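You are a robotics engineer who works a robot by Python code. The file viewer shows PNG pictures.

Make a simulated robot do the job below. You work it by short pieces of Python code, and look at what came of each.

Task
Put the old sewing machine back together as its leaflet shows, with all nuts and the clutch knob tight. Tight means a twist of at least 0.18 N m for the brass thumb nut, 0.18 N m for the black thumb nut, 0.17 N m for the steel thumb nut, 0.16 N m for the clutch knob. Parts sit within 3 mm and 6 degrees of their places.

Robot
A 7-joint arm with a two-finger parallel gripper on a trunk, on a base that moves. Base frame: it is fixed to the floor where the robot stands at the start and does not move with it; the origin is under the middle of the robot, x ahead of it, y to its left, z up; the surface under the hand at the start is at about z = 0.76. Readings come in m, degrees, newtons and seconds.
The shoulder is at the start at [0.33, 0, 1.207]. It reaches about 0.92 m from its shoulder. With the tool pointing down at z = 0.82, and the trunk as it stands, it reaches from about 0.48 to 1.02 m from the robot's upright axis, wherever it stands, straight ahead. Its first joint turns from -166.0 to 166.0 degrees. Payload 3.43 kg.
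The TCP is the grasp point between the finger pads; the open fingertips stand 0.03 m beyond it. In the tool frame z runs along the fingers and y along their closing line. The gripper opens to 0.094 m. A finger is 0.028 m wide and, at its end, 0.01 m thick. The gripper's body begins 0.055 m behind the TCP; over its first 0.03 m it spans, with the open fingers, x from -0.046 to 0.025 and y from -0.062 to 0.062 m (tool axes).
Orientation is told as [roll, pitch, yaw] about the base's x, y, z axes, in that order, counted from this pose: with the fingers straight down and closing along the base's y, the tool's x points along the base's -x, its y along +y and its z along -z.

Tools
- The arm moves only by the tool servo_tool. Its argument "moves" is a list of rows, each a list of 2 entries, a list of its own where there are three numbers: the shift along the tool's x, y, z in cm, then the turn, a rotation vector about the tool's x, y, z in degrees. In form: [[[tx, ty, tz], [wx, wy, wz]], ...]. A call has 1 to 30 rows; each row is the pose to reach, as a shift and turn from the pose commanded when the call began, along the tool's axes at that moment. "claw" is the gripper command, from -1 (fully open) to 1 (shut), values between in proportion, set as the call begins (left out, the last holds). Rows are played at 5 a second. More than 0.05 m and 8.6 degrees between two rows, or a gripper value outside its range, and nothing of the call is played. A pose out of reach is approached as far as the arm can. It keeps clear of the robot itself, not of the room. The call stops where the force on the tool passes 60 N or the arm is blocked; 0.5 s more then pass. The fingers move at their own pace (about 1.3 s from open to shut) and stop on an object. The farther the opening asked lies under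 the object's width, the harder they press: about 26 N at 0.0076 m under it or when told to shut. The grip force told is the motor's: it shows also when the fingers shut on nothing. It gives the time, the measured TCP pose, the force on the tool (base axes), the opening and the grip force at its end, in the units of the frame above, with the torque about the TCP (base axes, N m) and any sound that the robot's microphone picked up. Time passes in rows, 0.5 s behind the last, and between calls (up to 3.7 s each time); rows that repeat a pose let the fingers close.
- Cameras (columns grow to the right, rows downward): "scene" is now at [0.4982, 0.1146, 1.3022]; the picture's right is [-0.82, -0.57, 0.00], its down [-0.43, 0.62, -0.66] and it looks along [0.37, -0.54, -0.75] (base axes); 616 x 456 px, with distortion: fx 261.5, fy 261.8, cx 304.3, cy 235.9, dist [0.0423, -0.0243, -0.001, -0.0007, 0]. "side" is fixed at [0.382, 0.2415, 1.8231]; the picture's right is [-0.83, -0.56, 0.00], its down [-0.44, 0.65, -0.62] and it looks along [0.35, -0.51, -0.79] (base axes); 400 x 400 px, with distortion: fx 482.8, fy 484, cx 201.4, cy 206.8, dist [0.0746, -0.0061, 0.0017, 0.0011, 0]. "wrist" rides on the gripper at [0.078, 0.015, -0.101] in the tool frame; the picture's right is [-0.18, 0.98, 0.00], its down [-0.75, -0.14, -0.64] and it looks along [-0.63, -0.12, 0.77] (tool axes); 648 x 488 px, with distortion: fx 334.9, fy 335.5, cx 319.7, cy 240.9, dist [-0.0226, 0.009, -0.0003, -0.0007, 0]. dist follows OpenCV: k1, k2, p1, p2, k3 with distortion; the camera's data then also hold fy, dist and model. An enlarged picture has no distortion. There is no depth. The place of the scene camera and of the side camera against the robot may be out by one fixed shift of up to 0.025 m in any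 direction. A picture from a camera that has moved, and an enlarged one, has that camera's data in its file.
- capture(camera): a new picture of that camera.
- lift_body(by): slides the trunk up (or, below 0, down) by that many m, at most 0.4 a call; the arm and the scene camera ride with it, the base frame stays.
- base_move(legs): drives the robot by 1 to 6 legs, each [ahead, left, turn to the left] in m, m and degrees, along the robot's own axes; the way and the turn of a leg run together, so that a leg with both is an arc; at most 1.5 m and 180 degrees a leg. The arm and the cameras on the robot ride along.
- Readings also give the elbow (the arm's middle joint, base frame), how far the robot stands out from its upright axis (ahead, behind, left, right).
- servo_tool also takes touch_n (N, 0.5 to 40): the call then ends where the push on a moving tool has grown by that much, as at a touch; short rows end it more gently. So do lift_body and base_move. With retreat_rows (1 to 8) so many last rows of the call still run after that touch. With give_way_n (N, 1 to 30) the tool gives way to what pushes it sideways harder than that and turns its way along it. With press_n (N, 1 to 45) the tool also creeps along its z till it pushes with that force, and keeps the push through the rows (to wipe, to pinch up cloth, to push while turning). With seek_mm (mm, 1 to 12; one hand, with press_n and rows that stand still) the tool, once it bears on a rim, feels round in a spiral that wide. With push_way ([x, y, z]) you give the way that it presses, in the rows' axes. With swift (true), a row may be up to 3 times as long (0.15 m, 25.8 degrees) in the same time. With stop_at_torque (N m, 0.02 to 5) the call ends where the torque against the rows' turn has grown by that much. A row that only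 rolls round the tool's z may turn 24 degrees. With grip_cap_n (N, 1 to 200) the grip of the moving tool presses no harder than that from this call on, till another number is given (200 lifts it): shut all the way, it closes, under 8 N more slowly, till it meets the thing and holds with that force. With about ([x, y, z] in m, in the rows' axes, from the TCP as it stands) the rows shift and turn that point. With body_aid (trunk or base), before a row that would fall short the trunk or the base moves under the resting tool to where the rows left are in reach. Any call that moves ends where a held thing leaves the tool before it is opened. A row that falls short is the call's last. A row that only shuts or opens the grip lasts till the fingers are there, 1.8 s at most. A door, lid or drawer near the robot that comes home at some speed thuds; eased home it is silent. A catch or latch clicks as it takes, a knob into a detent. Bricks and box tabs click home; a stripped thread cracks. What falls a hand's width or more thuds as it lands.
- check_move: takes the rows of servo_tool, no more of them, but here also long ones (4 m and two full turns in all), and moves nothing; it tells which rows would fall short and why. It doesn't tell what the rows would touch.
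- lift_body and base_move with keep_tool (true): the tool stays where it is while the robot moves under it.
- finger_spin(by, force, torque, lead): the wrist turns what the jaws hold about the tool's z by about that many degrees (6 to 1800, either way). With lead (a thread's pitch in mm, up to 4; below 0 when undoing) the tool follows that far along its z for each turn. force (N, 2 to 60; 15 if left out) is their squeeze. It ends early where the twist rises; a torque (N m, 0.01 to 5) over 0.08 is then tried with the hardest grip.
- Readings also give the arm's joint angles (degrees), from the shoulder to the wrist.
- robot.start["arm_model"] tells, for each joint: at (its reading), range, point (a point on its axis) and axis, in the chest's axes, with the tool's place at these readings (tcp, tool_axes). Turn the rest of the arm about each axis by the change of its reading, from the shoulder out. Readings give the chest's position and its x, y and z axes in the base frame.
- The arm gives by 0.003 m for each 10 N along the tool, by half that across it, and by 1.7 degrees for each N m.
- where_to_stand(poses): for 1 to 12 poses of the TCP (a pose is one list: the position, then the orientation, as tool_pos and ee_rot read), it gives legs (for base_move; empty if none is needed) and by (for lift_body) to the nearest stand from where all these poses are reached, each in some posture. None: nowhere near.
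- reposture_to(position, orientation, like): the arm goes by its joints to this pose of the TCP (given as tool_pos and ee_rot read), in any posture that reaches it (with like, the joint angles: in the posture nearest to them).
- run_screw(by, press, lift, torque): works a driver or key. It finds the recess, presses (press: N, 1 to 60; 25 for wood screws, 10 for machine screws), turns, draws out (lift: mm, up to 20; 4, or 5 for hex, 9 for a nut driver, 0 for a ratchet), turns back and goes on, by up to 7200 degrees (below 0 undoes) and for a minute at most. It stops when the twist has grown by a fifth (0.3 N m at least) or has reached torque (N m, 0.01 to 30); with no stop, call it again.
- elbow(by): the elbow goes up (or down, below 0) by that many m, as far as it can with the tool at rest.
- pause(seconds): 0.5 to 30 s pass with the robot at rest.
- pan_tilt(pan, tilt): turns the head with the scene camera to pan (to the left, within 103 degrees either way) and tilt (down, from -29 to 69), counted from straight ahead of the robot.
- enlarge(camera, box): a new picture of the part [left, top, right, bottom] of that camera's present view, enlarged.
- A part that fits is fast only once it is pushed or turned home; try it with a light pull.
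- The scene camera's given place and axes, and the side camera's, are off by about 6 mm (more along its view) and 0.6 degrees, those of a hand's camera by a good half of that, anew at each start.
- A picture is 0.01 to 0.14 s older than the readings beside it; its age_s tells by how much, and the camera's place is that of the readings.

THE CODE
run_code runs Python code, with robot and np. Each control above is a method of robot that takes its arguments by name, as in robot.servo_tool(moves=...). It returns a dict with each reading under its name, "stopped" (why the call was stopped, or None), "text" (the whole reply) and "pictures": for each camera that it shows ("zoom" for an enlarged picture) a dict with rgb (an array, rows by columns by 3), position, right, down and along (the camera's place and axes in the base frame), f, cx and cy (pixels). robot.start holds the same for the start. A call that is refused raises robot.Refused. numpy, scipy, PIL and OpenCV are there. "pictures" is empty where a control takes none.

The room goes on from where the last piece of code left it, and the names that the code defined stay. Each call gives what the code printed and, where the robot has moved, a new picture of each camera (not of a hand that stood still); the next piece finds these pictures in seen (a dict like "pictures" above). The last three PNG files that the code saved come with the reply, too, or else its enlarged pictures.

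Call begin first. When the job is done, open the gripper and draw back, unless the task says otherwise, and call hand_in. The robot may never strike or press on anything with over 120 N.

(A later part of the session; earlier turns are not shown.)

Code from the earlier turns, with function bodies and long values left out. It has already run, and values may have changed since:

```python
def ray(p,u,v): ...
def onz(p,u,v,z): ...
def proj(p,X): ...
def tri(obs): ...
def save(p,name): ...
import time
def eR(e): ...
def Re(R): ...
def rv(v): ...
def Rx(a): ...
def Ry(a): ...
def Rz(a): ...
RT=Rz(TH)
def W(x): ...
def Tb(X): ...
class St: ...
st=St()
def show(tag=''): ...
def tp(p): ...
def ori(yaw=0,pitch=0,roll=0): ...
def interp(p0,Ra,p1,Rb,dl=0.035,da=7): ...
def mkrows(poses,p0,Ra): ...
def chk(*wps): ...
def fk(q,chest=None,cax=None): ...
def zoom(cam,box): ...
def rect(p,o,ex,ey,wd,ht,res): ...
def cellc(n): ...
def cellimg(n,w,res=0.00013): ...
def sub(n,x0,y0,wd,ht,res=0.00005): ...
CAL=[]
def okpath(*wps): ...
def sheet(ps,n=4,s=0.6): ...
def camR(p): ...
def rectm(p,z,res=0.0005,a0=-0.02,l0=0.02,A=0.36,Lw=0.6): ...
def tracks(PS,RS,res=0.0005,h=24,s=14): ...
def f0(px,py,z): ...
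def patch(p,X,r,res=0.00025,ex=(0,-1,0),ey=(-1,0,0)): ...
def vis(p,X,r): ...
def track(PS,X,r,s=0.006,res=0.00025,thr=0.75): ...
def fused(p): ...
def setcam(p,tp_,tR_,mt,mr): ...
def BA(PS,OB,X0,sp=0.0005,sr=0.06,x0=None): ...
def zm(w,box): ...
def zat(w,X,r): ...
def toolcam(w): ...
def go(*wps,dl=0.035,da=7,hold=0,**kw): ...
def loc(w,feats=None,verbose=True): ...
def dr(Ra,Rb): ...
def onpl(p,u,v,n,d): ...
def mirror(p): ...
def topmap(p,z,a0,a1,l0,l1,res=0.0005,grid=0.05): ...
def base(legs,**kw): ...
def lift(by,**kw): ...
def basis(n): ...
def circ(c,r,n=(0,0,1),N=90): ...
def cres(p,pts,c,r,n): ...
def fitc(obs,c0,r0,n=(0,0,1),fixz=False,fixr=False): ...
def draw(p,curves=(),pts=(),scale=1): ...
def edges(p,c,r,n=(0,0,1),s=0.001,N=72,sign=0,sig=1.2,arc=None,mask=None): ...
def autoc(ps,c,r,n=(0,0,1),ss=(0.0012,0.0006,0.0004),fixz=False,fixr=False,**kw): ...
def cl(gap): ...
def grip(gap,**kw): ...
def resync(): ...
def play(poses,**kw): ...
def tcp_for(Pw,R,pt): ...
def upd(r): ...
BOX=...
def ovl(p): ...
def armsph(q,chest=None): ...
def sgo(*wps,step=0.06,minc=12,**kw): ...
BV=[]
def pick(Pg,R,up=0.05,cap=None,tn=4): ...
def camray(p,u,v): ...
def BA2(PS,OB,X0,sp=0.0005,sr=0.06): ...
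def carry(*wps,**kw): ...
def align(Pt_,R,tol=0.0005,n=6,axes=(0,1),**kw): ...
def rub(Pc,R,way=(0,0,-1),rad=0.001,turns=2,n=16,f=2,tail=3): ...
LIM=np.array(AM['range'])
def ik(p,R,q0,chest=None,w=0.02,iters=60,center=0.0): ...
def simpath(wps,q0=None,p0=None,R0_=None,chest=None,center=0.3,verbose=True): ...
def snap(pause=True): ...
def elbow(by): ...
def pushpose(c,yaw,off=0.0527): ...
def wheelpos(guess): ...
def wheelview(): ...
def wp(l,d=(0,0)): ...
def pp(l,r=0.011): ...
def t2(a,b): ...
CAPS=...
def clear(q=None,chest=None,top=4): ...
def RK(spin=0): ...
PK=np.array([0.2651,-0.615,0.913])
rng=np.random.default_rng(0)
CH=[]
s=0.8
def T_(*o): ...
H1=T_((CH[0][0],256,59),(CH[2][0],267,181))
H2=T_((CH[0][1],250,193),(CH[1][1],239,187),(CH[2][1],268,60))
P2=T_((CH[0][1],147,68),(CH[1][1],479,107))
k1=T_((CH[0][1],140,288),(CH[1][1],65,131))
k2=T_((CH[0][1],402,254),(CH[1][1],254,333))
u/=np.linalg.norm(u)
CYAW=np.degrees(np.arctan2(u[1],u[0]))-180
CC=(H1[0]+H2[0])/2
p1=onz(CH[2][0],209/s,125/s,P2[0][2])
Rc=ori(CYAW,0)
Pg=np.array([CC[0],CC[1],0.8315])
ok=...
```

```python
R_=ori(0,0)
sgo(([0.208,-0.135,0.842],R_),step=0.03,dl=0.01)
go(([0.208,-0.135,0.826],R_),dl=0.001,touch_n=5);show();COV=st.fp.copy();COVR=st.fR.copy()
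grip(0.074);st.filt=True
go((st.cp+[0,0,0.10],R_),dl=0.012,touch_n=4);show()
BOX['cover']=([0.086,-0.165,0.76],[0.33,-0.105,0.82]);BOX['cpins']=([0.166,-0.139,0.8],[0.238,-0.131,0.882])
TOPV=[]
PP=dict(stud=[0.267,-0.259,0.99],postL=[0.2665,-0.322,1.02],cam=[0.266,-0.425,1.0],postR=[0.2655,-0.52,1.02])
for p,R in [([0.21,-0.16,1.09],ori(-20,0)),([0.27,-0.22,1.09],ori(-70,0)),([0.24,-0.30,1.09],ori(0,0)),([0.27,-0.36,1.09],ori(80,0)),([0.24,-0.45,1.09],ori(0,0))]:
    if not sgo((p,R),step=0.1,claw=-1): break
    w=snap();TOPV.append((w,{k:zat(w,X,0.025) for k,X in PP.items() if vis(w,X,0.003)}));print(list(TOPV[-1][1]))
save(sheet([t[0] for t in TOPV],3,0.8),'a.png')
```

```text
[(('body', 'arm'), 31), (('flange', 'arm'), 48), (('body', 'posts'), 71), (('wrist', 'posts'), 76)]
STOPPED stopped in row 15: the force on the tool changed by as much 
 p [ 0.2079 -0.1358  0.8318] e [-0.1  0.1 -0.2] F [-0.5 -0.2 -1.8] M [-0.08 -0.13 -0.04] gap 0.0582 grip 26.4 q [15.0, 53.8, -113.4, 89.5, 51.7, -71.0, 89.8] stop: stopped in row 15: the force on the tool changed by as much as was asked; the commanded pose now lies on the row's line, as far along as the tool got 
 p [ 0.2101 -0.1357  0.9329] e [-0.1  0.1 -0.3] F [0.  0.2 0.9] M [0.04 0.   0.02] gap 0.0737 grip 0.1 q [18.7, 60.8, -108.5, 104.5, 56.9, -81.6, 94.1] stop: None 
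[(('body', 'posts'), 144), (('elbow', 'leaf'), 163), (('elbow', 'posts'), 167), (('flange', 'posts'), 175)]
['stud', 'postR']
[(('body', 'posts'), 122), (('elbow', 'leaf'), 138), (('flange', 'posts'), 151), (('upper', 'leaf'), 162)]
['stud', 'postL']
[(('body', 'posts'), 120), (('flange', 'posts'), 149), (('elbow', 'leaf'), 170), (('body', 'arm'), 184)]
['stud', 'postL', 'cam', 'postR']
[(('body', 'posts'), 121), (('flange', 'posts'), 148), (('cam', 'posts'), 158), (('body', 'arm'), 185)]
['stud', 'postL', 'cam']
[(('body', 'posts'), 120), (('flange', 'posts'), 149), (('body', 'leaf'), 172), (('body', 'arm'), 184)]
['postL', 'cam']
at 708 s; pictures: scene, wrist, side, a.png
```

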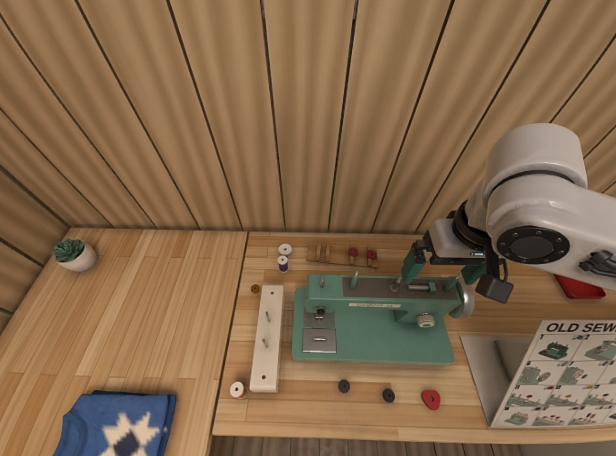

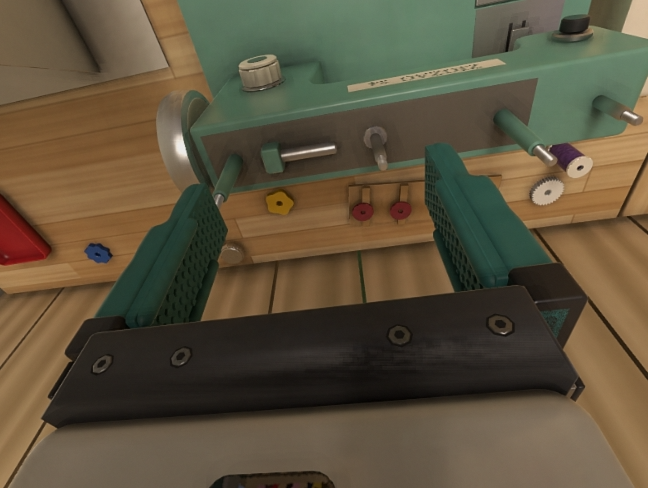

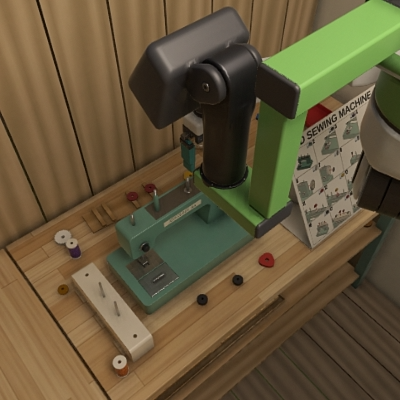

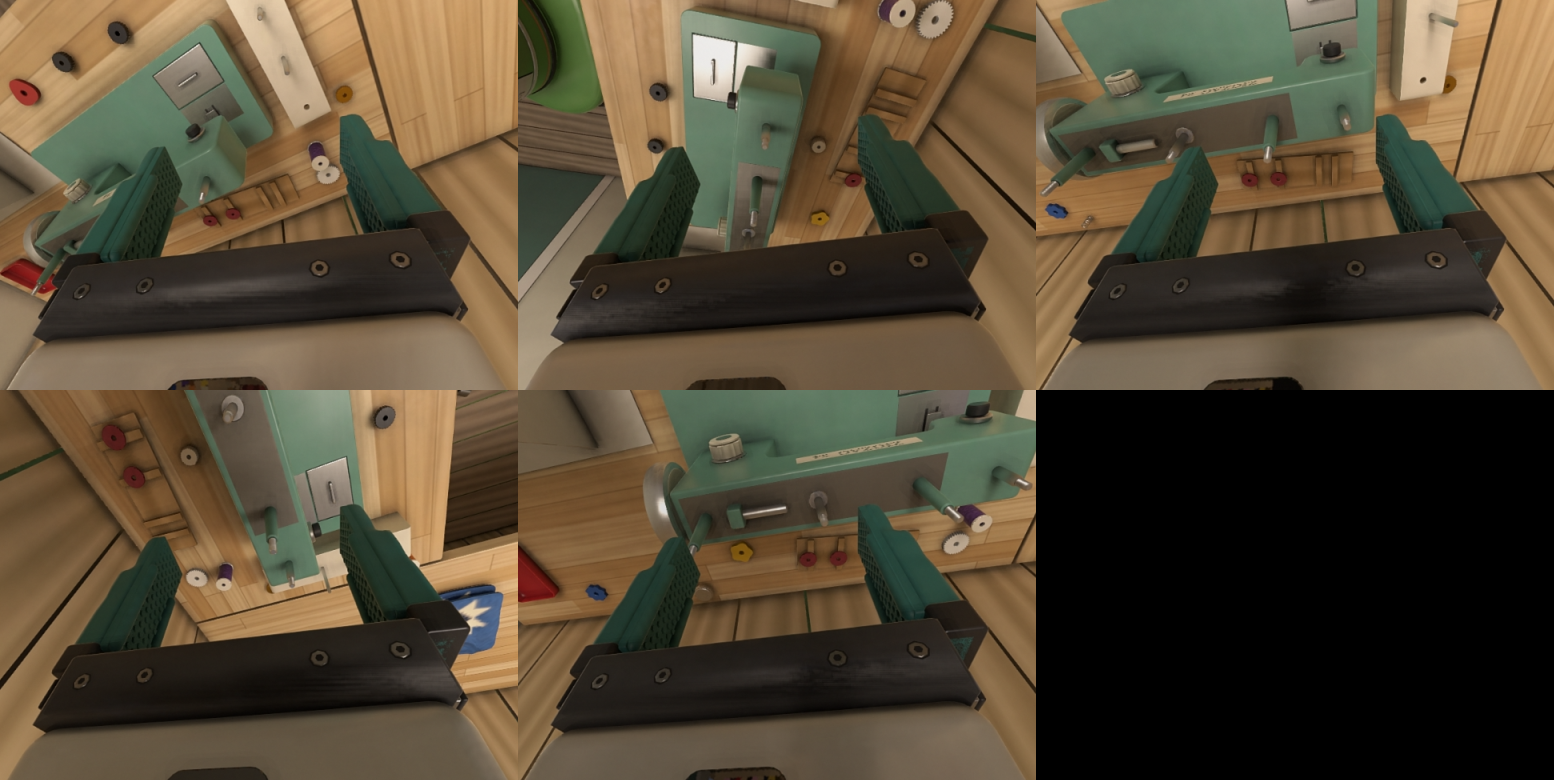

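```python
save(sheet([TOPV[i][1][k] for k,ii in (('stud',(0,1,2,3)),('postL',(1,2,3,4))) for i in ii],4,0.6),'a.png')
V=[b[1] for b in BV]
X,e=tri([(V[0],305,298),(V[1],327,300),(V[2],335,297),(V[3],320,297)]);print(X,e)
c,r,e,n=autoc(V,X,0.018,ss=(0.001,0.0006));print(c,r,e,n);KN=c.copy()
save(np.hstack([draw(z,[circ(c,r),circ([c[0],c[1],0.7603],0.02)]) for z in V[2:]]),'b.png')
base([[0.1,-0.1,0]],keep_tool=True);show();print(clear())
Rk=ori(0,18);Pg=tcp_for([KN[0],KN[1],0.7645],Rk,[0.006,0,0.03])
simpath([([0.42,-0.6,1.08],ori(0,5)),([0.48,-0.655,0.9],Rk),(Pg,Rk),([0.42,-0.66,0.8],Rk),([0.42,-0.66,0.79],ori(0,0))])
```

```text
[ 0.5102 -0.6543  0.776 ] [0.6, 0.7, 0.3, 0.9]
[ 0.5102 -0.6548  0.7772] 0.017894568711541093 0.138 [68, 68, 39, 29]
chest [-0.0774 -0.4971  1.3972] [0.1421, -0.2698, -14.3] None
 p [ 0.2398 -0.4517  1.0896] e [-0.  -0.1 -0.1] F [-0.3  0.2  0.3] M [-0.03 -0.02  0.  ] gap 0.0936 grip 0.0 q [59.1, 72.9, -106.7, 146.6, 66.8, -95.4, 89.4] stop: None 
[(('body', 'posts'), 120), (('flange', 'posts'), 149), (('elbow', 'leaf'), 153), (('body', 'leaf'), 172)]
[ 0.42 -0.6   1.08] [  62.   82. -103.  113.   73.  -78.   55.] err 0.0 [(('body', 'wall'), 92), (('wrist', 'wall'), 94), (('flange', 'wall'), 101)]
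[ 0.48  -0.655  0.9  ] [  62.   59. -107.   86.   47.  -59.   39.] err 0.0 [(('body', 'wall'), 50), (('cam', 'wheel'), 54), (('fore', 'leaf'), 62)]
[ 0.507 -0.655  0.795] [ 47.  49. -99.  56.  48. -46.  27.] err 0.0 [(('fore', 'leaf'), 16), (('fore', 'wheel'), 17), (('fore0', 'leaf'), 18)]
[ 0.42 -0.66  0.8 ] [  70.   39. -102.   79.   32.  -57.   26.] err 0.0 [(('fore', 'leaf'), -39), (('fore', 'wheel'), -18), (('wrist', 'wheel'), -13)]
[ 0.42 -0.66  0.79] [ 54.  45. -94.  65.  48. -70.  21.] err 0.0 [(('fore0', 'leaf'), -7), (('fore', 'leaf'), 1), (('fore', 'wheel'), 17)]
at 712 s; pictures: scene, wrist, side, a.png, b.png
```

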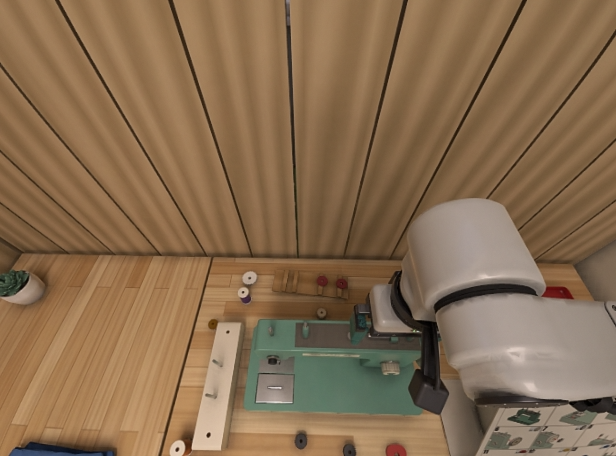

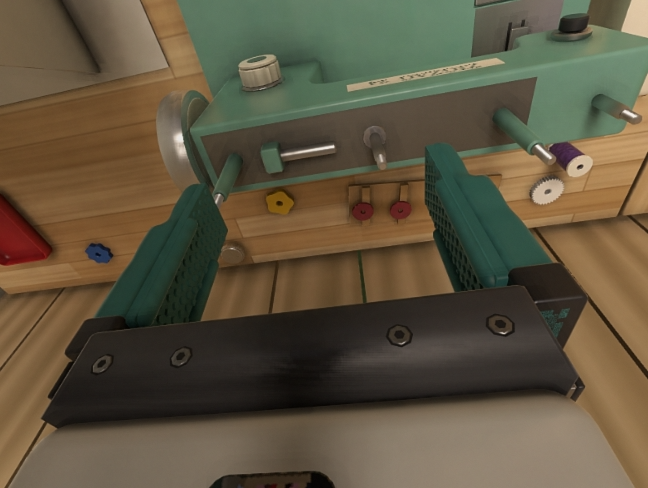

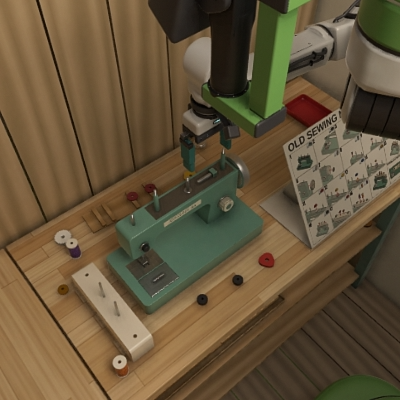

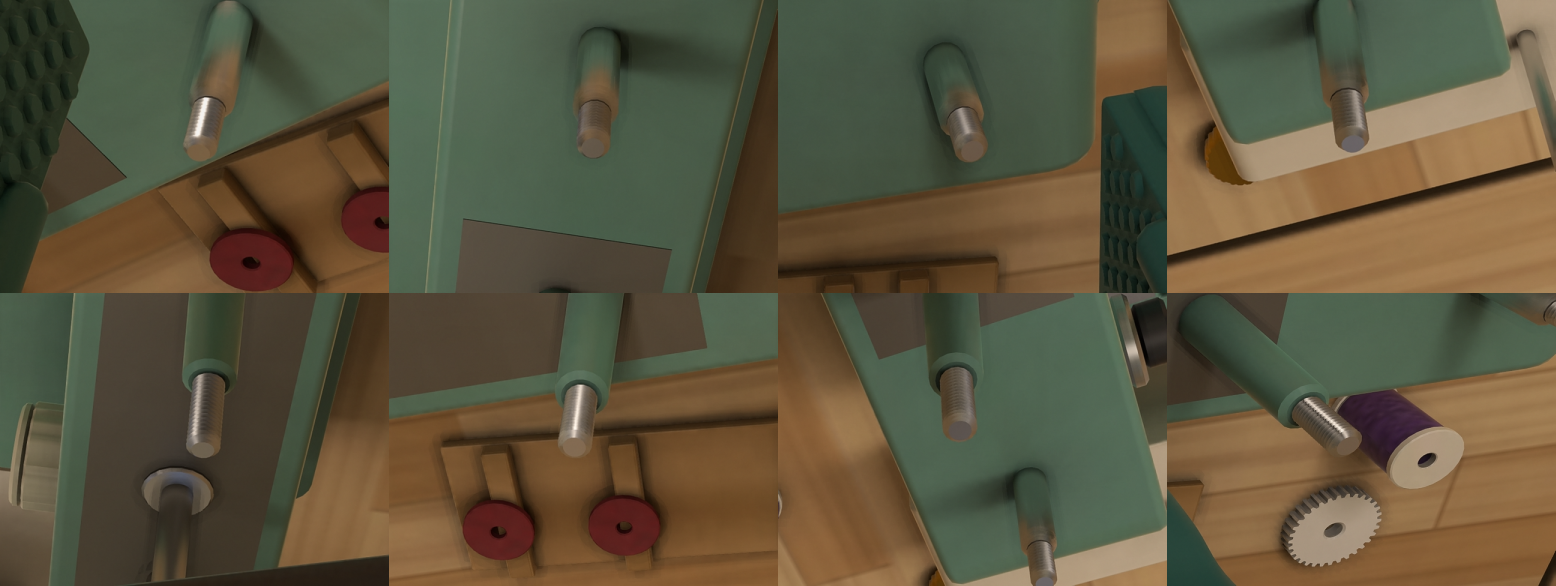

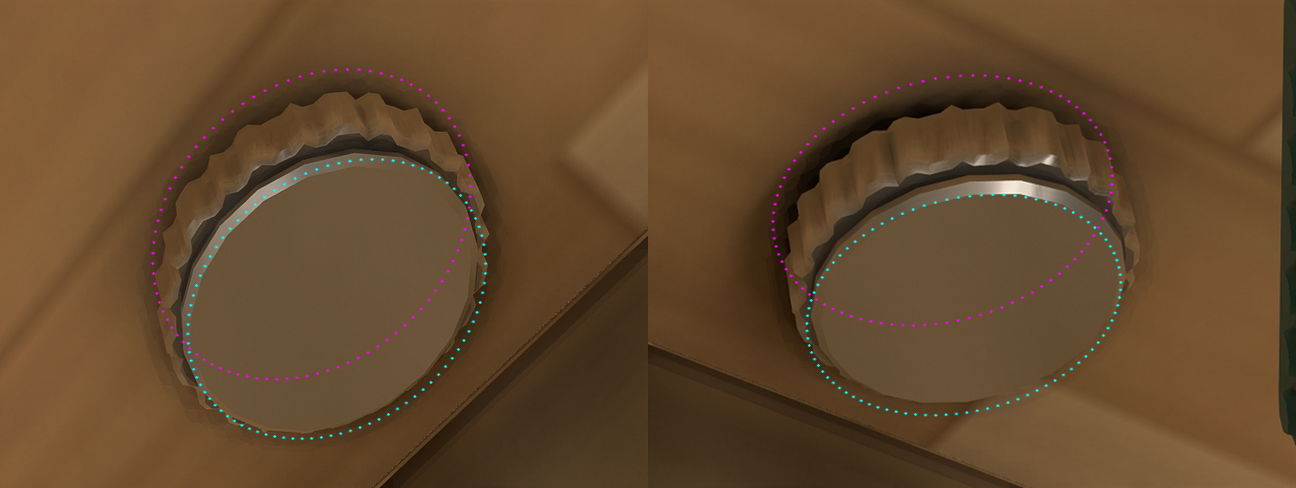

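```python
s=0.6
STUD=tri([(TOPV[i][1]['stud'],u/s,v/s) for i,(u,v) in enumerate([(200,150),(593-389,147),(970-778,150),(1352-1167,143)])]);print(STUD)
POSTL=tri([(TOPV[i+1][1]['postL'],u/s,(v-293)/s) for i,(u,v) in enumerate([(202,450),(575-389,448),(959-778,430),(1348-1167,445)])]);print(POSTL)
BOX['posts']=([0.26,-0.528,0.95],[0.273,-0.25,1.032])
def marg(q): return np.min(np.minimum(q-LIM[:,0],LIM[:,1]-q))
def enum(p,R,c,n=40,top=4):
    sol=[]
    for i in range(n):
        q0=rng.uniform(LIM[:,0],LIM[:,1])*0.8;q0[1]=abs(q0[1])
        q,e=ik(p,R,q0,c,iters=40)
        if e<5e-4 and q[1]>0:
            cc=[x for x in clear(q,c,20) if x[0][0] not in('body','cam','flange')];sol.append((min(cc[0][1],marg(q)*3),q.round(0),cc[:2],fk(q,c)[2][3].round(2)))
    sol.sort(key=lambda x:-x[0]);print(c)
    for x in sol[:top]: print('  ',x)
    return sol
for c in ([-0.05,-0.6,1.40],[-0.05,-0.72,1.40],[-0.12,-0.72,1.40],[0.0,-0.7,1.35]):
    enum(PK,RK(45),np.array(c),n=50,top=5)
```

```text
(array([ 0.2686, -0.2593,  0.989 ]), [0.2, 0.3, 0.3, 0.2])
(array([ 0.268 , -0.3242,  1.0199]), [0.4, 0.3, 0.3, 0.5])
[-0.05 -0.6   1.4 ]
   (7, array([  78.,   54., -122.,   75.,  158.,  -74.,   99.]), [(('fore', 'leaf'), 7), (('fore0', 'leaf'), 26)], array([ 0.05, -0.88,  1.17]))
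   (-26, array([  91.,   41., -108.,   80.,  134.,  -83.,  115.]), [(('fore', 'leaf'), -26), (('fore0', 'leaf'), 43)], array([-0.02, -0.83,  1.11]))
   (-31, array([  85.,   44., -128.,   63.,  -31.,   81.,  -90.]), [(('fore', 'leaf'), -31), (('fore0', 'leaf'), 43)], array([-0.  , -0.84,  1.12]))
   (-33, array([  84.,   46., -131.,   64.,  -27.,   80.,  -92.]), [(('fore', 'leaf'), -33), (('fore0', 'leaf'), 42)], array([ 0.01, -0.84,  1.12]))
   (-35, array([  82.,   48., -134.,   65.,  -23.,   78.,  -95.]), [(('fore', 'leaf'), -35), (('fore0', 'leaf'), 41)], array([ 0.01, -0.85,  1.13]))
[-0.05 -0.72  1.4 ]
   (np.float64(0.0), array([  68.,   53., -126.,   84.,  164.,  -57.,   95.]), [(('fore0', 'leaf'), 1), (('fore', 'leaf'), 18)], array([ 0.08, -0.97,  1.16]))
   (np.float64(0.0), array([  52.,   63., -139.,   77., -164.,  -60.,   74.]), [(('fore0', 'leaf'), 41), (('fore', 'leaf'), 71)], array([ 0.17, -0.95,  1.2 ]))
   (np.float64(0.0), array([  68.,   53., -126.,   84.,  164.,  -57.,   95.]), [(('fore0', 'leaf'), 1), (('fore', 'leaf'), 18)], array([ 0.08, -0.97,  1.16]))
   (-30, array([  93.,   32., -115.,   91.,  124.,  -71.,  122.]), [(('fore', 'leaf'), -30), (('fore0', 'leaf'), 34)], array([-0.03, -0.9 ,  1.08]))
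   (-38, array([  82.,   39., -132.,   74.,  -31.,   65.,  -89.]), [(('fore', 'leaf'), -38), (('fore0', 'leaf'), 26)], array([ 0.01, -0.93,  1.1 ]))
[-0.12 -0.72  1.4 ]
   (np.float64(7.747773415730705), array([  36.,   66., -144.,   60., -146.,  -72.,   72.]), [(('fore0', 'leaf'), 56), (('wrist', 'leaf'), 73)], array([ 0.16, -0.89,  1.22]))
   (np.float64(7.18913517925381), array([  43.,   62., -134.,   63., -162.,  -67.,   79.]), [(('fore0', 'leaf'), 38), (('fore', 'leaf'), 57)], array([ 0.13, -0.92,  1.2 ]))
   (np.float64(0.23834232403613953), array([  -7.,   65.,  147.,   56.,  -61., -115.,   63.]), [(('wrist', 'leaf'), 71), (('fore0', 'leaf'), 72)], array([ 0.2 , -0.7 ,  1.21]))
   (np.float64(0.0), array([  58.,   51., -115.,   71.,  164.,  -63.,   99.]), [(('fore', 'leaf'), 10), (('fore0', 'leaf'), 10)], array([ 0.06, -0.94,  1.16]))
   (np.float64(0.0), array([  34.,   66., -147.,   59., -143.,  -73.,   70.]), [(('fore0', 'leaf'), 61), (('wrist', 'leaf'), 73)], array([ 0.16, -0.89,  1.22]))
[ 0.   -0.7   1.35]
   (np.float64(0.0), array([  61.,   70., -143.,   94., -164.,  -54.,   71.]), [(('fore0', 'leaf'), 41), (('elbow', 'rwall'), 57)], array([ 0.19, -0.98,  1.2 ]))
   (-37, array([ 105.,   38., -136.,   88.,  -49.,   70.,  -76.]), [(('fore', 'leaf'), -37), (('fore0', 'leaf'), 24)], array([-0.03, -0.91,  1.04]))
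   (-41, array([  99.,   44., -139.,   89.,  -40.,   64.,  -81.]), [(('fore', 'leaf'), -41), (('fore0', 'leaf'), 20)], array([-0.01, -0.94,  1.06]))
   (-42, array([  96.,   46., -141.,   90.,  -35.,   61.,  -85.]), [(('fore', 'leaf'), -42), (('fore0', 'leaf'), 18)], array([ 0.  , -0.95,  1.07]))
   (-44, array([  93.,   48., -142.,   91.,  -31.,   59.,  -87.]), [(('fore', 'leaf'), -44), (('fore0', 'leaf'), 15)], array([ 0.01, -0.96,  1.08]))
at 712 s; pictures: none, as the robot has not moved
```

```python
def nullwalk(p,R,q,c,step=5,n=80):
    out=[]
    for sg in (1,-1):
        qq=q.copy();prev=None
        for i in range(n):
            t,Rr,P,A=fk(qq,c);J=np.vstack([np.cross(A,t-P).T,0.3*A.T]);v=np.linalg.svd(J)[2][-1]
            v=v*(sg*np.sign(v[2]) if prev is None else np.sign(v@prev));prev=v
            qq,e=ik(p,R,qq+v*step,c,iters=6)
            if e>5e-4 or marg(qq)<0.5: break
            out.append(qq.copy())
    return out+[q]
t0=time.time();best=[]
seeds={'R':[43,62,-134,63,-160,-67,79],'L':[-11,59,128,38,-35,-112,80],'R2':[78,54,-122,75,150,-74,99],'Lf':[-11,59,128,38,145,112,-100],'Rf':[43,62,-134,63,20,67,-100]}
for a in (-0.26,-0.2,-0.12,-0.04,0.02):
  for l in (-0.62,-0.7,-0.78,-0.86):
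    c=np.array([a,l,1.405])
    for k,q0 in seeds.items():
        q,e=ik(PK,RK(45),np.array(q0,float),c,iters=40)
        if e>5e-4: continue
        b=None
        for qq in nullwalk(PK,RK(45),q,c,n=15):
            cc=[x for x in clear(qq,c,20) if x[0][0] not in('body','cam','flange')]
            sc=min(cc[0][1],marg(qq)*3)
            if b is None or sc>b[0]: b=(round(float(sc),1),k,c,qq.round(0),cc[:2])
        best.append(b)
best.sort(key=lambda x:-x[0])
for b in best[:14]: print(b)
print(time.time()-t0)
```

```text
(42.3, 'R', array([-0.12 , -0.86 ,  1.405]), array([  26.,   60., -133.,   61., -147.,  -58.,   72.]), [(('fore0', 'leaf'), 44), (('elbow', 'rwall'), 64)])
(37.7, 'R', array([-0.2  , -0.78 ,  1.405]), array([  22.,   60., -134.,   38., -147.,  -76.,   83.]), [(('fore0', 'leaf'), 39), (('fore', 'leaf'), 46)])
(37.0, 'R', array([-0.2  , -0.86 ,  1.405]), array([  13.,   59., -133.,   37., -142.,  -71.,   82.]), [(('fore0', 'leaf'), 37), (('fore', 'leaf'), 50)])
(33.9, 'L', array([-0.2  , -0.86 ,  1.405]), array([ -21.,   60.,  134.,   38.,  -32., -104.,   83.]), [(('fore0', 'leaf'), 39), (('fore', 'leaf'), 46)])
(33.4, 'R', array([-0.2  , -0.7  ,  1.405]), array([  28.,   59., -134.,   33., -153.,  -84.,   86.]), [(('fore', 'leaf'), 39), (('fore0', 'leaf'), 40)])
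(32.7, 'R', array([-0.12 , -0.78 ,  1.405]), array([  35.,   62., -136.,   62., -152.,  -64.,   74.]), [(('fore0', 'leaf'), 44), (('fore', 'leaf'), 69)])
(28.0, 'R', array([-0.04 , -0.86 ,  1.405]), array([  34.,   59., -137.,   76., -146.,  -50.,   62.]), [(('elbow', 'rwall'), 28), (('upper', 'rwall'), 45)])
(24.8, 'L', array([-0.2  , -0.78 ,  1.405]), array([ -10.,   61.,  139.,   36.,  -45., -107.,   80.]), [(('fore0', 'leaf'), 41), (('fore', 'leaf'), 53)])
(21.1, 'R', array([-0.12 , -0.7  ,  1.405]), array([  41.,   64., -140.,   59., -155.,  -72.,   76.]), [(('fore0', 'leaf'), 48), (('fore', 'leaf'), 64)])
(20.6, 'R', array([-0.04 , -0.78 ,  1.405]), array([  45.,   61., -140.,   77., -156.,  -55.,   67.]), [(('fore0', 'leaf'), 51), (('elbow', 'rwall'), 57)])
(19.0, 'L', array([-0.2  , -0.7  ,  1.405]), array([   2.,   59.,  139.,   28.,  -54., -109.,   82.]), [(('fore0', 'leaf'), 38), (('fore', 'leaf'), 51)])
(15.4, 'R2', array([ 0.02 , -0.62 ,  1.405]), array([  85.,   57., -133.,   86.,  159.,  -68.,   94.]), [(('fore0', 'leaf'), 19), (('fore', 'leaf'), 21)])
(14.9, 'L', array([-0.2  , -0.62 ,  1.405]), array([  17.,   51.,   95.,    8.,  -16., -110.,   93.]), [(('fore0', 'leaf'), 23), (('fore', 'leaf'), 24)])
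(13.5, 'R', array([-0.12 , -0.62 ,  1.405]), array([  45.,   64., -142.,   51., -157.,  -82.,   78.]), [(('fore0', 'leaf'), 51), (('fore', 'leaf'), 58)])
12.717478275299072
at 712 s; pictures: none, as the robot has not moved
```

```python
save(np.hstack([CAL[i]['rgb'] for i in (4,7,8)])[:330],'a.png')
print(Tb([0.0447,-0.2352,0]))
```

```text
[-0.5119 -0.4915  0.    ]
at 712 s; pictures: a.png
```

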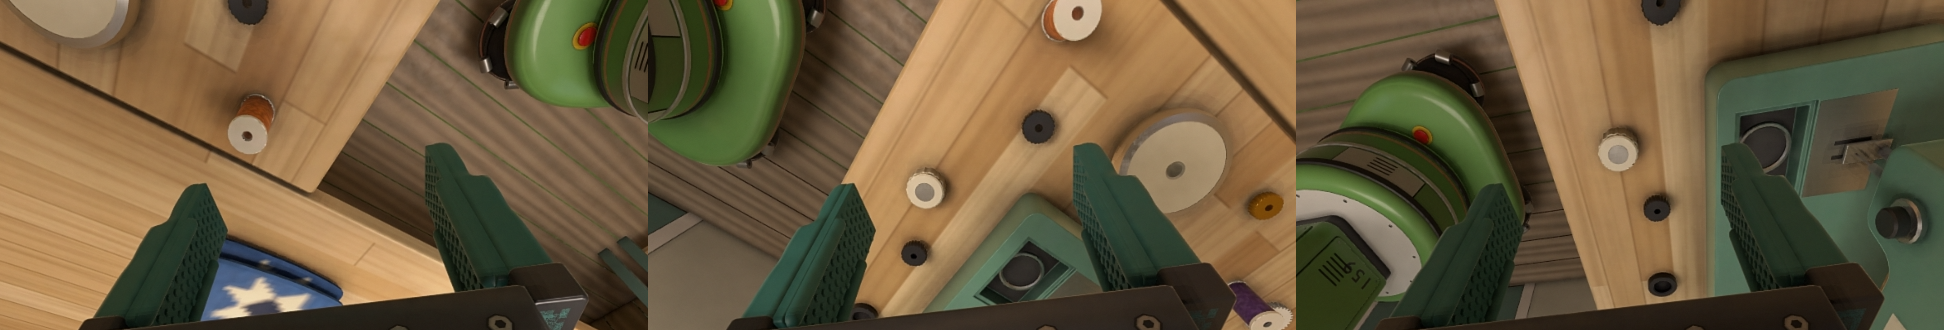

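```python
o=Tb([0.0447,-0.2352,0])
for z in (0.07,0.2):
    print(z,[ (onz(CAL[i],u,v,z)-o)[:2].round(3).tolist() for i,u,v in [(4,480,45),(4,492,85),(4,560,106),(7,825-648,15),(7,770-648,160),(7,735-648,166),(8,1440-1296,54),(8,1485-1296,90),(8,1530-1296,215)]])
print(st.r['stands out'])
```

```text
0.07 [[0.157, 0.243], [0.054, 0.296], [-0.163, 0.238], [0.197, 0.203], [0.201, -0.247], [0.115, -0.33], [0.122, 0.278], [0.2, 0.172], [0.178, -0.256]]
0.2 [[0.216, 0.251], [0.126, 0.297], [-0.061, 0.246], [0.245, 0.224], [0.248, -0.167], [0.173, -0.24], [0.186, 0.291], [0.254, 0.198], [0.235, -0.174]]
[0.693, 0.45, 0.317, 0.354]
at 712 s; pictures: none, as the robot has not moved
```

```python
sgo(([0.28,-0.42,1.12],ori(0,0)))
base([[-0.36,0,0]]);show()
def repost(p,R,like=None):
    r=robot.reposture_to(position=W(p).round(4).tolist(),orientation=Re(RT@R).round(2).tolist(),**({'like':[float(x) for x in like]} if like is not None else {}))
    upd(r);resync();show('repost');print(clear(),r['stopped']);return r
q,e=ik([-0.05,-0.42,1.12],ori(0,0),[-85,71,88,112,-73,-97,-25]);print(q,e)
repost([-0.05,-0.42,1.12],ori(0,0),q)
```

```text
[(('body', 'posts'), 141), (('elbow', 'leaf'), 160), (('flange', 'posts'), 167), (('cam', 'posts'), 186)]
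chest [-0.4326 -0.5002  1.3973] [-0.2007, -0.181, -15.1] None
 p [-0.073  -0.4254  1.1194] e [-0.  -0.2 -0.5] F [-0.   0.8 -0.6] M [0.03 0.05 0.  ] gap 0.0936 grip 0.0 q [50.5, 74.6, -97.4, 139.8, 74.3, -97.1, 89.9] stop: None 
[ -69.5568   70.3077   86.406   113.0076  -73.0044 -100.6957  -41.0221] 1.4621928222318289e-06
Traceback (most recent call last):
  File "code92", line 8, in <module>
    repost([-0.05,-0.42,1.12],ori(0,0),q)
    ~~~~~~^^^^^^^^^^^^^^^^^^^^^^^^^^^^^^^
  File "code92", line 5, in repost
    r=robot.reposture_to(position=W(p).round(4).tolist(),orientation=Re(RT@R).round(2).tolist(),**({'like':[float(x) for x in like]} if like is not None else {}))
Refused: it found no way there; nothing moved
at 715 s; pictures: scene, wrist, side
```

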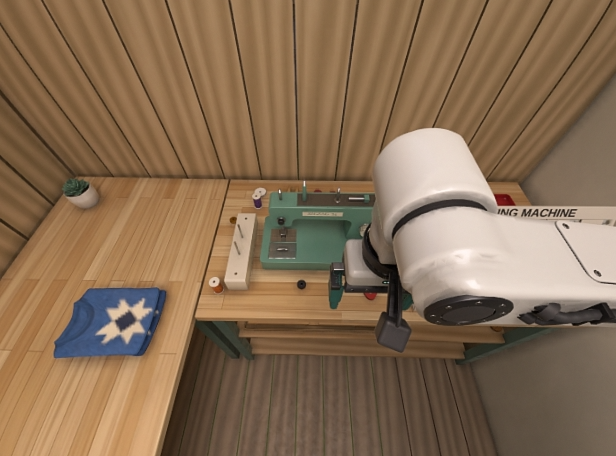

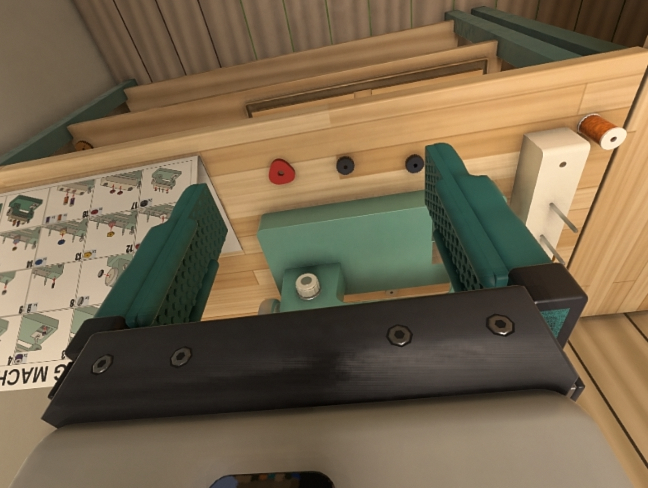

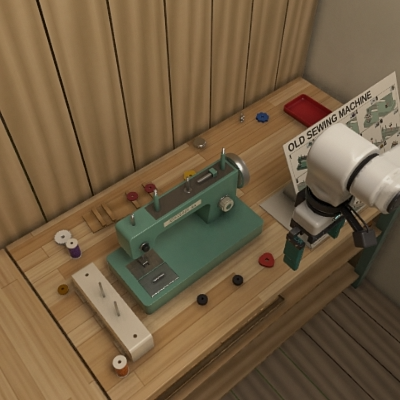

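```python
base([[-0.12,0,0]])
done=False
for a in (0.08,0.12,0.135):
    P_=[a,-0.48,1.15]
    sgo((P_,ori(0,0)),step=0.15);show()
    qq=st.q.copy();q,e=ik(P_,ori(0,0),[-qq[0],qq[1],-qq[2],qq[3],-qq[4],qq[5],-qq[6]]);print(q,e)
    try:
        repost(P_,ori(0,0),q);done=True;break
    except robot.Refused as ex_: print('refused',ex_)
```

```text
chest [-0.5551 -0.5019  1.3977] [-0.3231, -0.1456, -15.0] None
[(('body', 'leaf'), 223), (('body', 'posts'), 227), (('flange', 'leaf'), 256), (('flange', 'posts'), 260)]
 p [ 0.0772 -0.4797  1.1527] e [-0.1  0.1  0.3] F [-1.4  0.1  0.1] M [ 0.02 -0.03 -0.02] gap 0.0936 grip 0.1 q [30.8, 82.5, -86.5, 79.0, 82.1, -92.1, 47.9] stop: None 
[-31.175   83.9276  85.4399  51.7511 -82.4204 -89.8043 -20.1489] 0.00017427113608753492
repost p [ 0.0796 -0.4794  1.1501] e [ 0.  -0.2 -0.1] F [-0.  -0.3 -0.6] M [0.   0.02 0.02] gap 0.0936 grip 0.1 q [-31.3, 81.8, 80.4, 52.5, -77.7, -92.5, -19.9] stop: None 
[(('body', 'leaf'), 220), (('body', 'posts'), 223), (('flange', 'leaf'), 253), (('flange', 'posts'), 257)] None
at 727 s; pictures: scene, wrist, side
```

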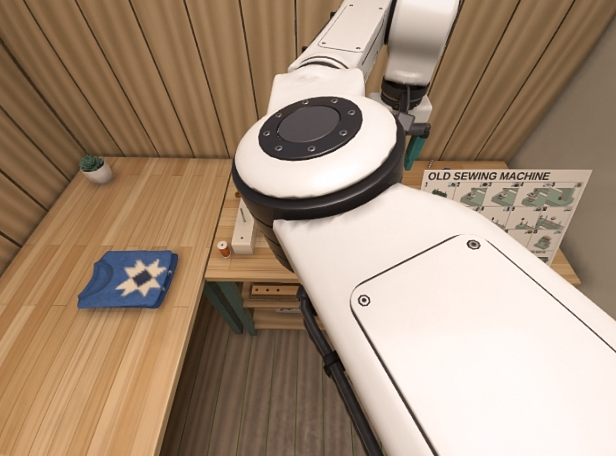

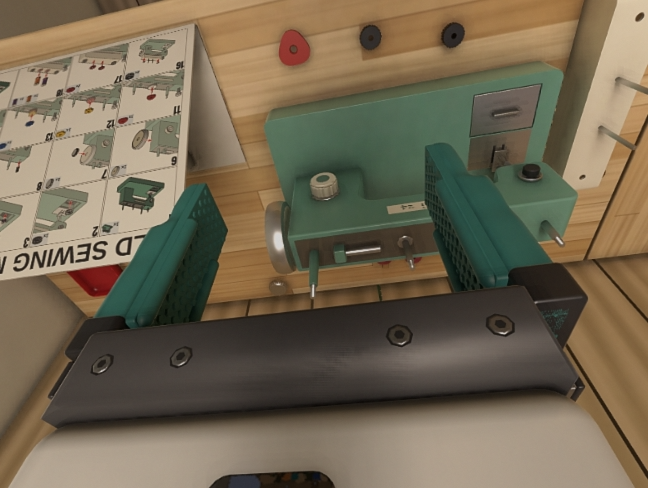

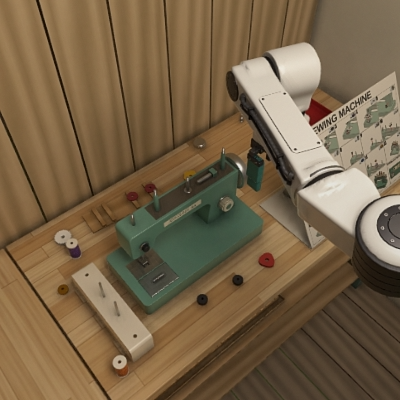

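```python
base([[0.22,0,0]],keep_tool=True);base([[0.28,-0.05,0]]);show();print(clear())
Rk=ori(0,22);Pg=tcp_for([KN[0],KN[1],0.7655],Rk,[0.006,0,0.03]);print(Pg)
simpath([([0.41,-0.62,1.08],ori(0,8)),([0.48,-0.655,0.9],Rk),(Pg,Rk),([0.43,-0.70,0.8],Rk),([0.41,-0.70,0.79],ori(0,0))])
ok=sgo(([0.41,-0.62,1.08],ori(0,8)),([0.48,-0.655,0.9],Rk),(Pg+[0,0,0.04],Rk),claw=cl(0.056));show()
if ok:
    for dz in (0.03,0.022):
        go((Pg+[0,0,dz],Rk));print(((st.fp-Pg)*1e3).round(1),dr(st.fR,Rk).round(2))
    w=snap();z=zat(w,KN,0.035);print(clear())
    save(draw(z,[circ(KN,0.0178),circ([KN[0],KN[1],0.764],0.02)],scale=1.4),'a.png')
```

```text
chest [-0.332  -0.5016  1.3985] [-0.1036, -0.2041, -14.7] None
chest [-0.0515 -0.5478  1.3963] [0.1577, -0.3252, -14.7] None
 p [ 0.3631 -0.5277  1.1507] e [-0.1 -0.1 -0.2] F [0.2 0.1 0.2] M [ 0.02 -0.03 -0.02] gap 0.0936 grip 0.1 q [-57.9, 76.9, 85.8, 109.0, -78.8, -98.1, -49.4] stop: None 
[(('fore', 'wall'), 88), (('wrist', 'wall'), 93), (('body', 'wall'), 143), (('flange', 'wall'), 149)]
[ 0.5045 -0.6548  0.7956]
[ 0.41 -0.62  1.08] [-43.  79.  96. 102. -71. -82. -60.] err 0.0 [(('fore', 'wall'), 60), (('wrist', 'wall'), 67), (('body', 'wall'), 106)]
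[ 0.48  -0.655  0.9  ] [-35.  61. 101.  80. -43. -63. -59.] err 0.0 [(('fore', 'wall'), 44), (('cam', 'wheel'), 50), (('wrist', 'wall'), 50)]
[ 0.505 -0.655  0.796] [-25.  50.  94.  54. -40. -49. -47.] err 0.0 [(('fore0', 'posts'), 16), (('fore', 'wall'), 29), (('body', 'wall'), 31)]
[ 0.43 -0.7   0.8 ] [-31.  45.  97.  73. -28. -60. -59.] err 0.0 [(('fore0', 'posts'), -14), (('fore', 'posts'), 18), (('elbow', 'posts'), 50)]
[ 0.41 -0.7   0.79] [-23.  45.  87.  57. -49. -69. -40.] err 0.0 [(('fore0', 'posts'), -10), (('fore', 'posts'), 17), (('elbow', 'posts'), 39)]
[(('fore', 'wall'), 28), (('body', 'wall'), 32), (('wrist', 'wall'), 33), (('fore0', 'posts'), 37)]
 p [ 0.5031 -0.6546  0.8363] e [  0.3 -22.2  -0.1] F [-0.1  0.5 -0.3] M [-0.03  0.   -0.02] gap 0.0561 grip 0.0 q [-29.5, 53.1, 95.2, 63.8, -39.7, -55.3, -49.7] stop: None 
[-0.1 -0.3 30. ] [ 0.12 -0.16 -0.17]
[ 0.2  0.5 22.4] [ 0.14 -0.13 -0.  ]
[(('fore', 'wall'), 26), (('body', 'wall'), 30), (('fore0', 'posts'), 30), (('wrist', 'wall'), 31)]
at 744 s; pictures: scene, wrist, side, a.png
```

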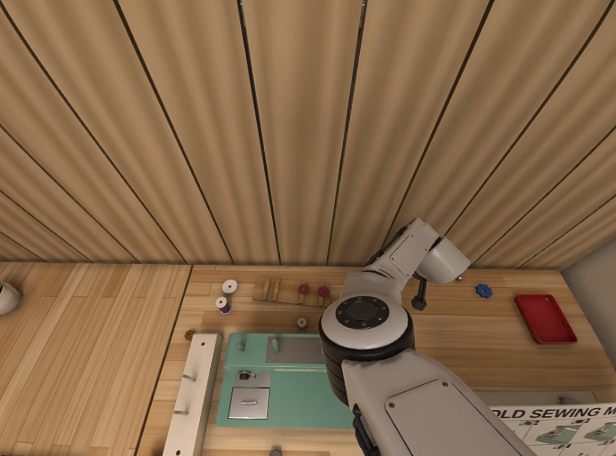

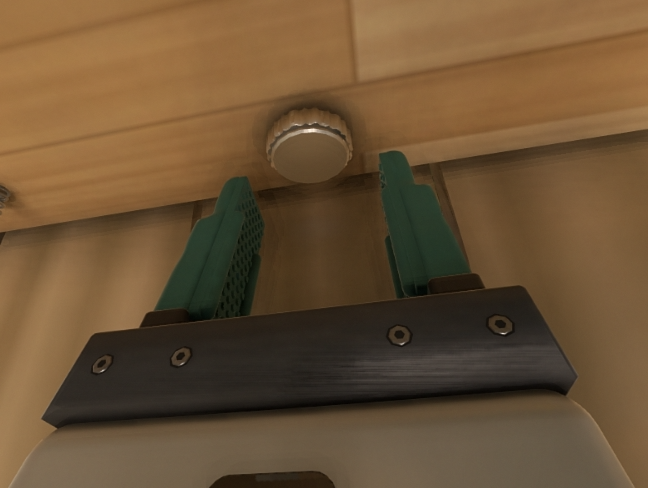

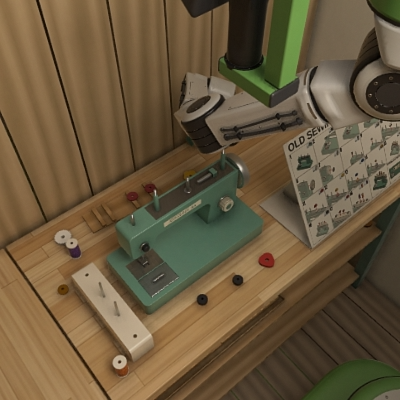

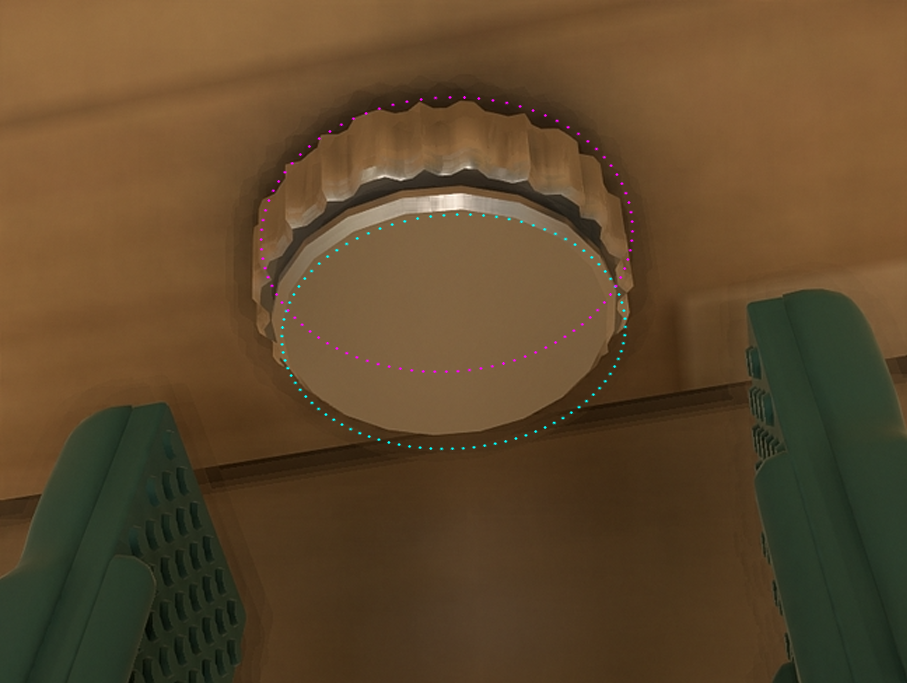

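```python
BOX['posts']=([0.26,-0.528,0.95],[0.274,-0.25,1.022])
elbow(0.015);print(clear())
Pg=Pg+[0,-0.0006,0]
gp,gR=pick(Pg,Rk,up=0.05);print(clear())
ck=gR.T@(np.array([KN[0],KN[1]-0.0006,0.7603])-gp);ck[1]=0
ok=carry(([0.47,-0.655,0.93],Rk),([0.41,-0.60,1.10],ori(0,10)),([0.33,-0.42,1.10],ori(0,5)))
if ok:
    base([[-0.22,0.05,0]]);show()
    KN2=np.array([0.07,-0.24,0.7603]);Pq=tcp_for(KN2,Rk,ck)
    ok=carry(([0.08,-0.26,1.0],ori(0,10)),(Pq+[0,0,0.06],Rk),(Pq+[0,0,0.008],Rk))
if ok:
    go((Pq-[0,0,0.004],Rk),dl=0.001,touch_n=2.5);show();print((st.fp-Pq)*1e3);grip(0.056);go((st.cp+[0,0,0.05],Rk),dl=0.015)
    KV=[]
    for p,R in [([0.07,-0.24,0.87],ori(70,0)),([0.07,-0.23,0.87],ori(-70,0)),([0.07,-0.24,0.85],ori(0,0))]:
        sgo((p,R),step=0.1);w=snap();KV.append(zat(w,KN2+[0,0,0.01],0.028))
    c,r,e,n=autoc(KV,KN2+[0,0,0.016],0.0178,ss=(0.0015,0.001,0.0006));print(c,r,e,n)
    save(sheet([draw(z,[circ(c,r),circ([c[0],c[1],0.764],0.02)]) for z in KV],2,1),'a.png')
```

```text
elbow [ 0.2378 -0.449   1.1837] [-25.9  56.4 102.2  58.9 -45.1 -49.2 -53.3] None [-0.1  0.3 -0.2]
[(('fore', 'wall'), 23), (('wrist', 'wall'), 28), (('body', 'wall'), 30), (('flange', 'wall'), 52)]
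at [ 3.3  0.  -0.2]
grip p [ 0.5072 -0.6553  0.7957] e [  0.  -22.1  -0. ] F [-0.4 -0.1  0.2] M [0.03 0.02 0.02] gap 0.0394 grip 25.9 q [-23.4, 54.1, 100.5, 52.8, -45.3, -45.9, -50.5] stop: None 
up p [ 0.5057 -0.6572  0.8474] e [ -0.1 -22.1   0. ] F [-0.8 -1.  -0.9] M [-0.01  0.01  0.  ] gap 0.0394 grip 25.6 q [-28.0, 58.5, 101.8, 64.5, -45.3, -53.0, -54.4] stop: None 
[(('fore', 'wall'), 21), (('wrist', 'wall'), 26), (('body', 'wall'), 29), (('flange', 'wall'), 51)]
[(('body', 'posts'), 137), (('fore', 'wall'), 149), (('wrist', 'wall'), 153), (('cam', 'posts'), 158)]
chest [-0.2702 -0.4975  1.3977] [-0.0417, -0.2205, -14.6] None
 p [ 0.111  -0.3707  1.0975] e [-0.2 -5.2  0.5] F [-0.4 -0.1 -2.1] M [ 0.01 -0.01  0.01] gap 0.0394 grip 25.9 q [-76.1, 82.4, 99.2, 113.3, -76.3, -80.4, -38.5] stop: None 
[(('body', 'cover'), 57), (('body', 'table'), 91), (('body', 'bed'), 91), (('flange', 'cover'), 94)]
STOPPED stopped in row 11: the force on the tool changed by as much 
 p [ 0.0676 -0.2381  0.7954] e [ -0.2 -22.   -0. ] F [ 0.4  0.7 -1.3] M [-0.01 -0.    0.  ] gap 0.0394 grip 25.9 q [-96.6, 56.8, 121.8, 79.9, -56.0, -36.0, -2.8] stop: stopped in row 11: the force on the tool changed by as much as was asked; the commanded pose now lies on the row's line, as far along as the tool got 
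[1.287  1.9859 0.0607]
[(('body', 'arm'), 103), (('body', 'cpins'), 107), (('body', 'cover'), 112), (('body', 'bed'), 122)]
[(('body', 'cpins'), 94), (('body', 'arm'), 103), (('body', 'cover'), 114), (('body', 'bed'), 122)]
[(('body', 'cover'), 92), (('body', 'cpins'), 97), (('body', 'bed'), 105), (('body', 'arm'), 114)]
[ 0.0699 -0.2382  0.7755] 0.01789558308671457 0.11 [69, 57, 70]
at 785 s; pictures: scene, wrist, side, a.png
```

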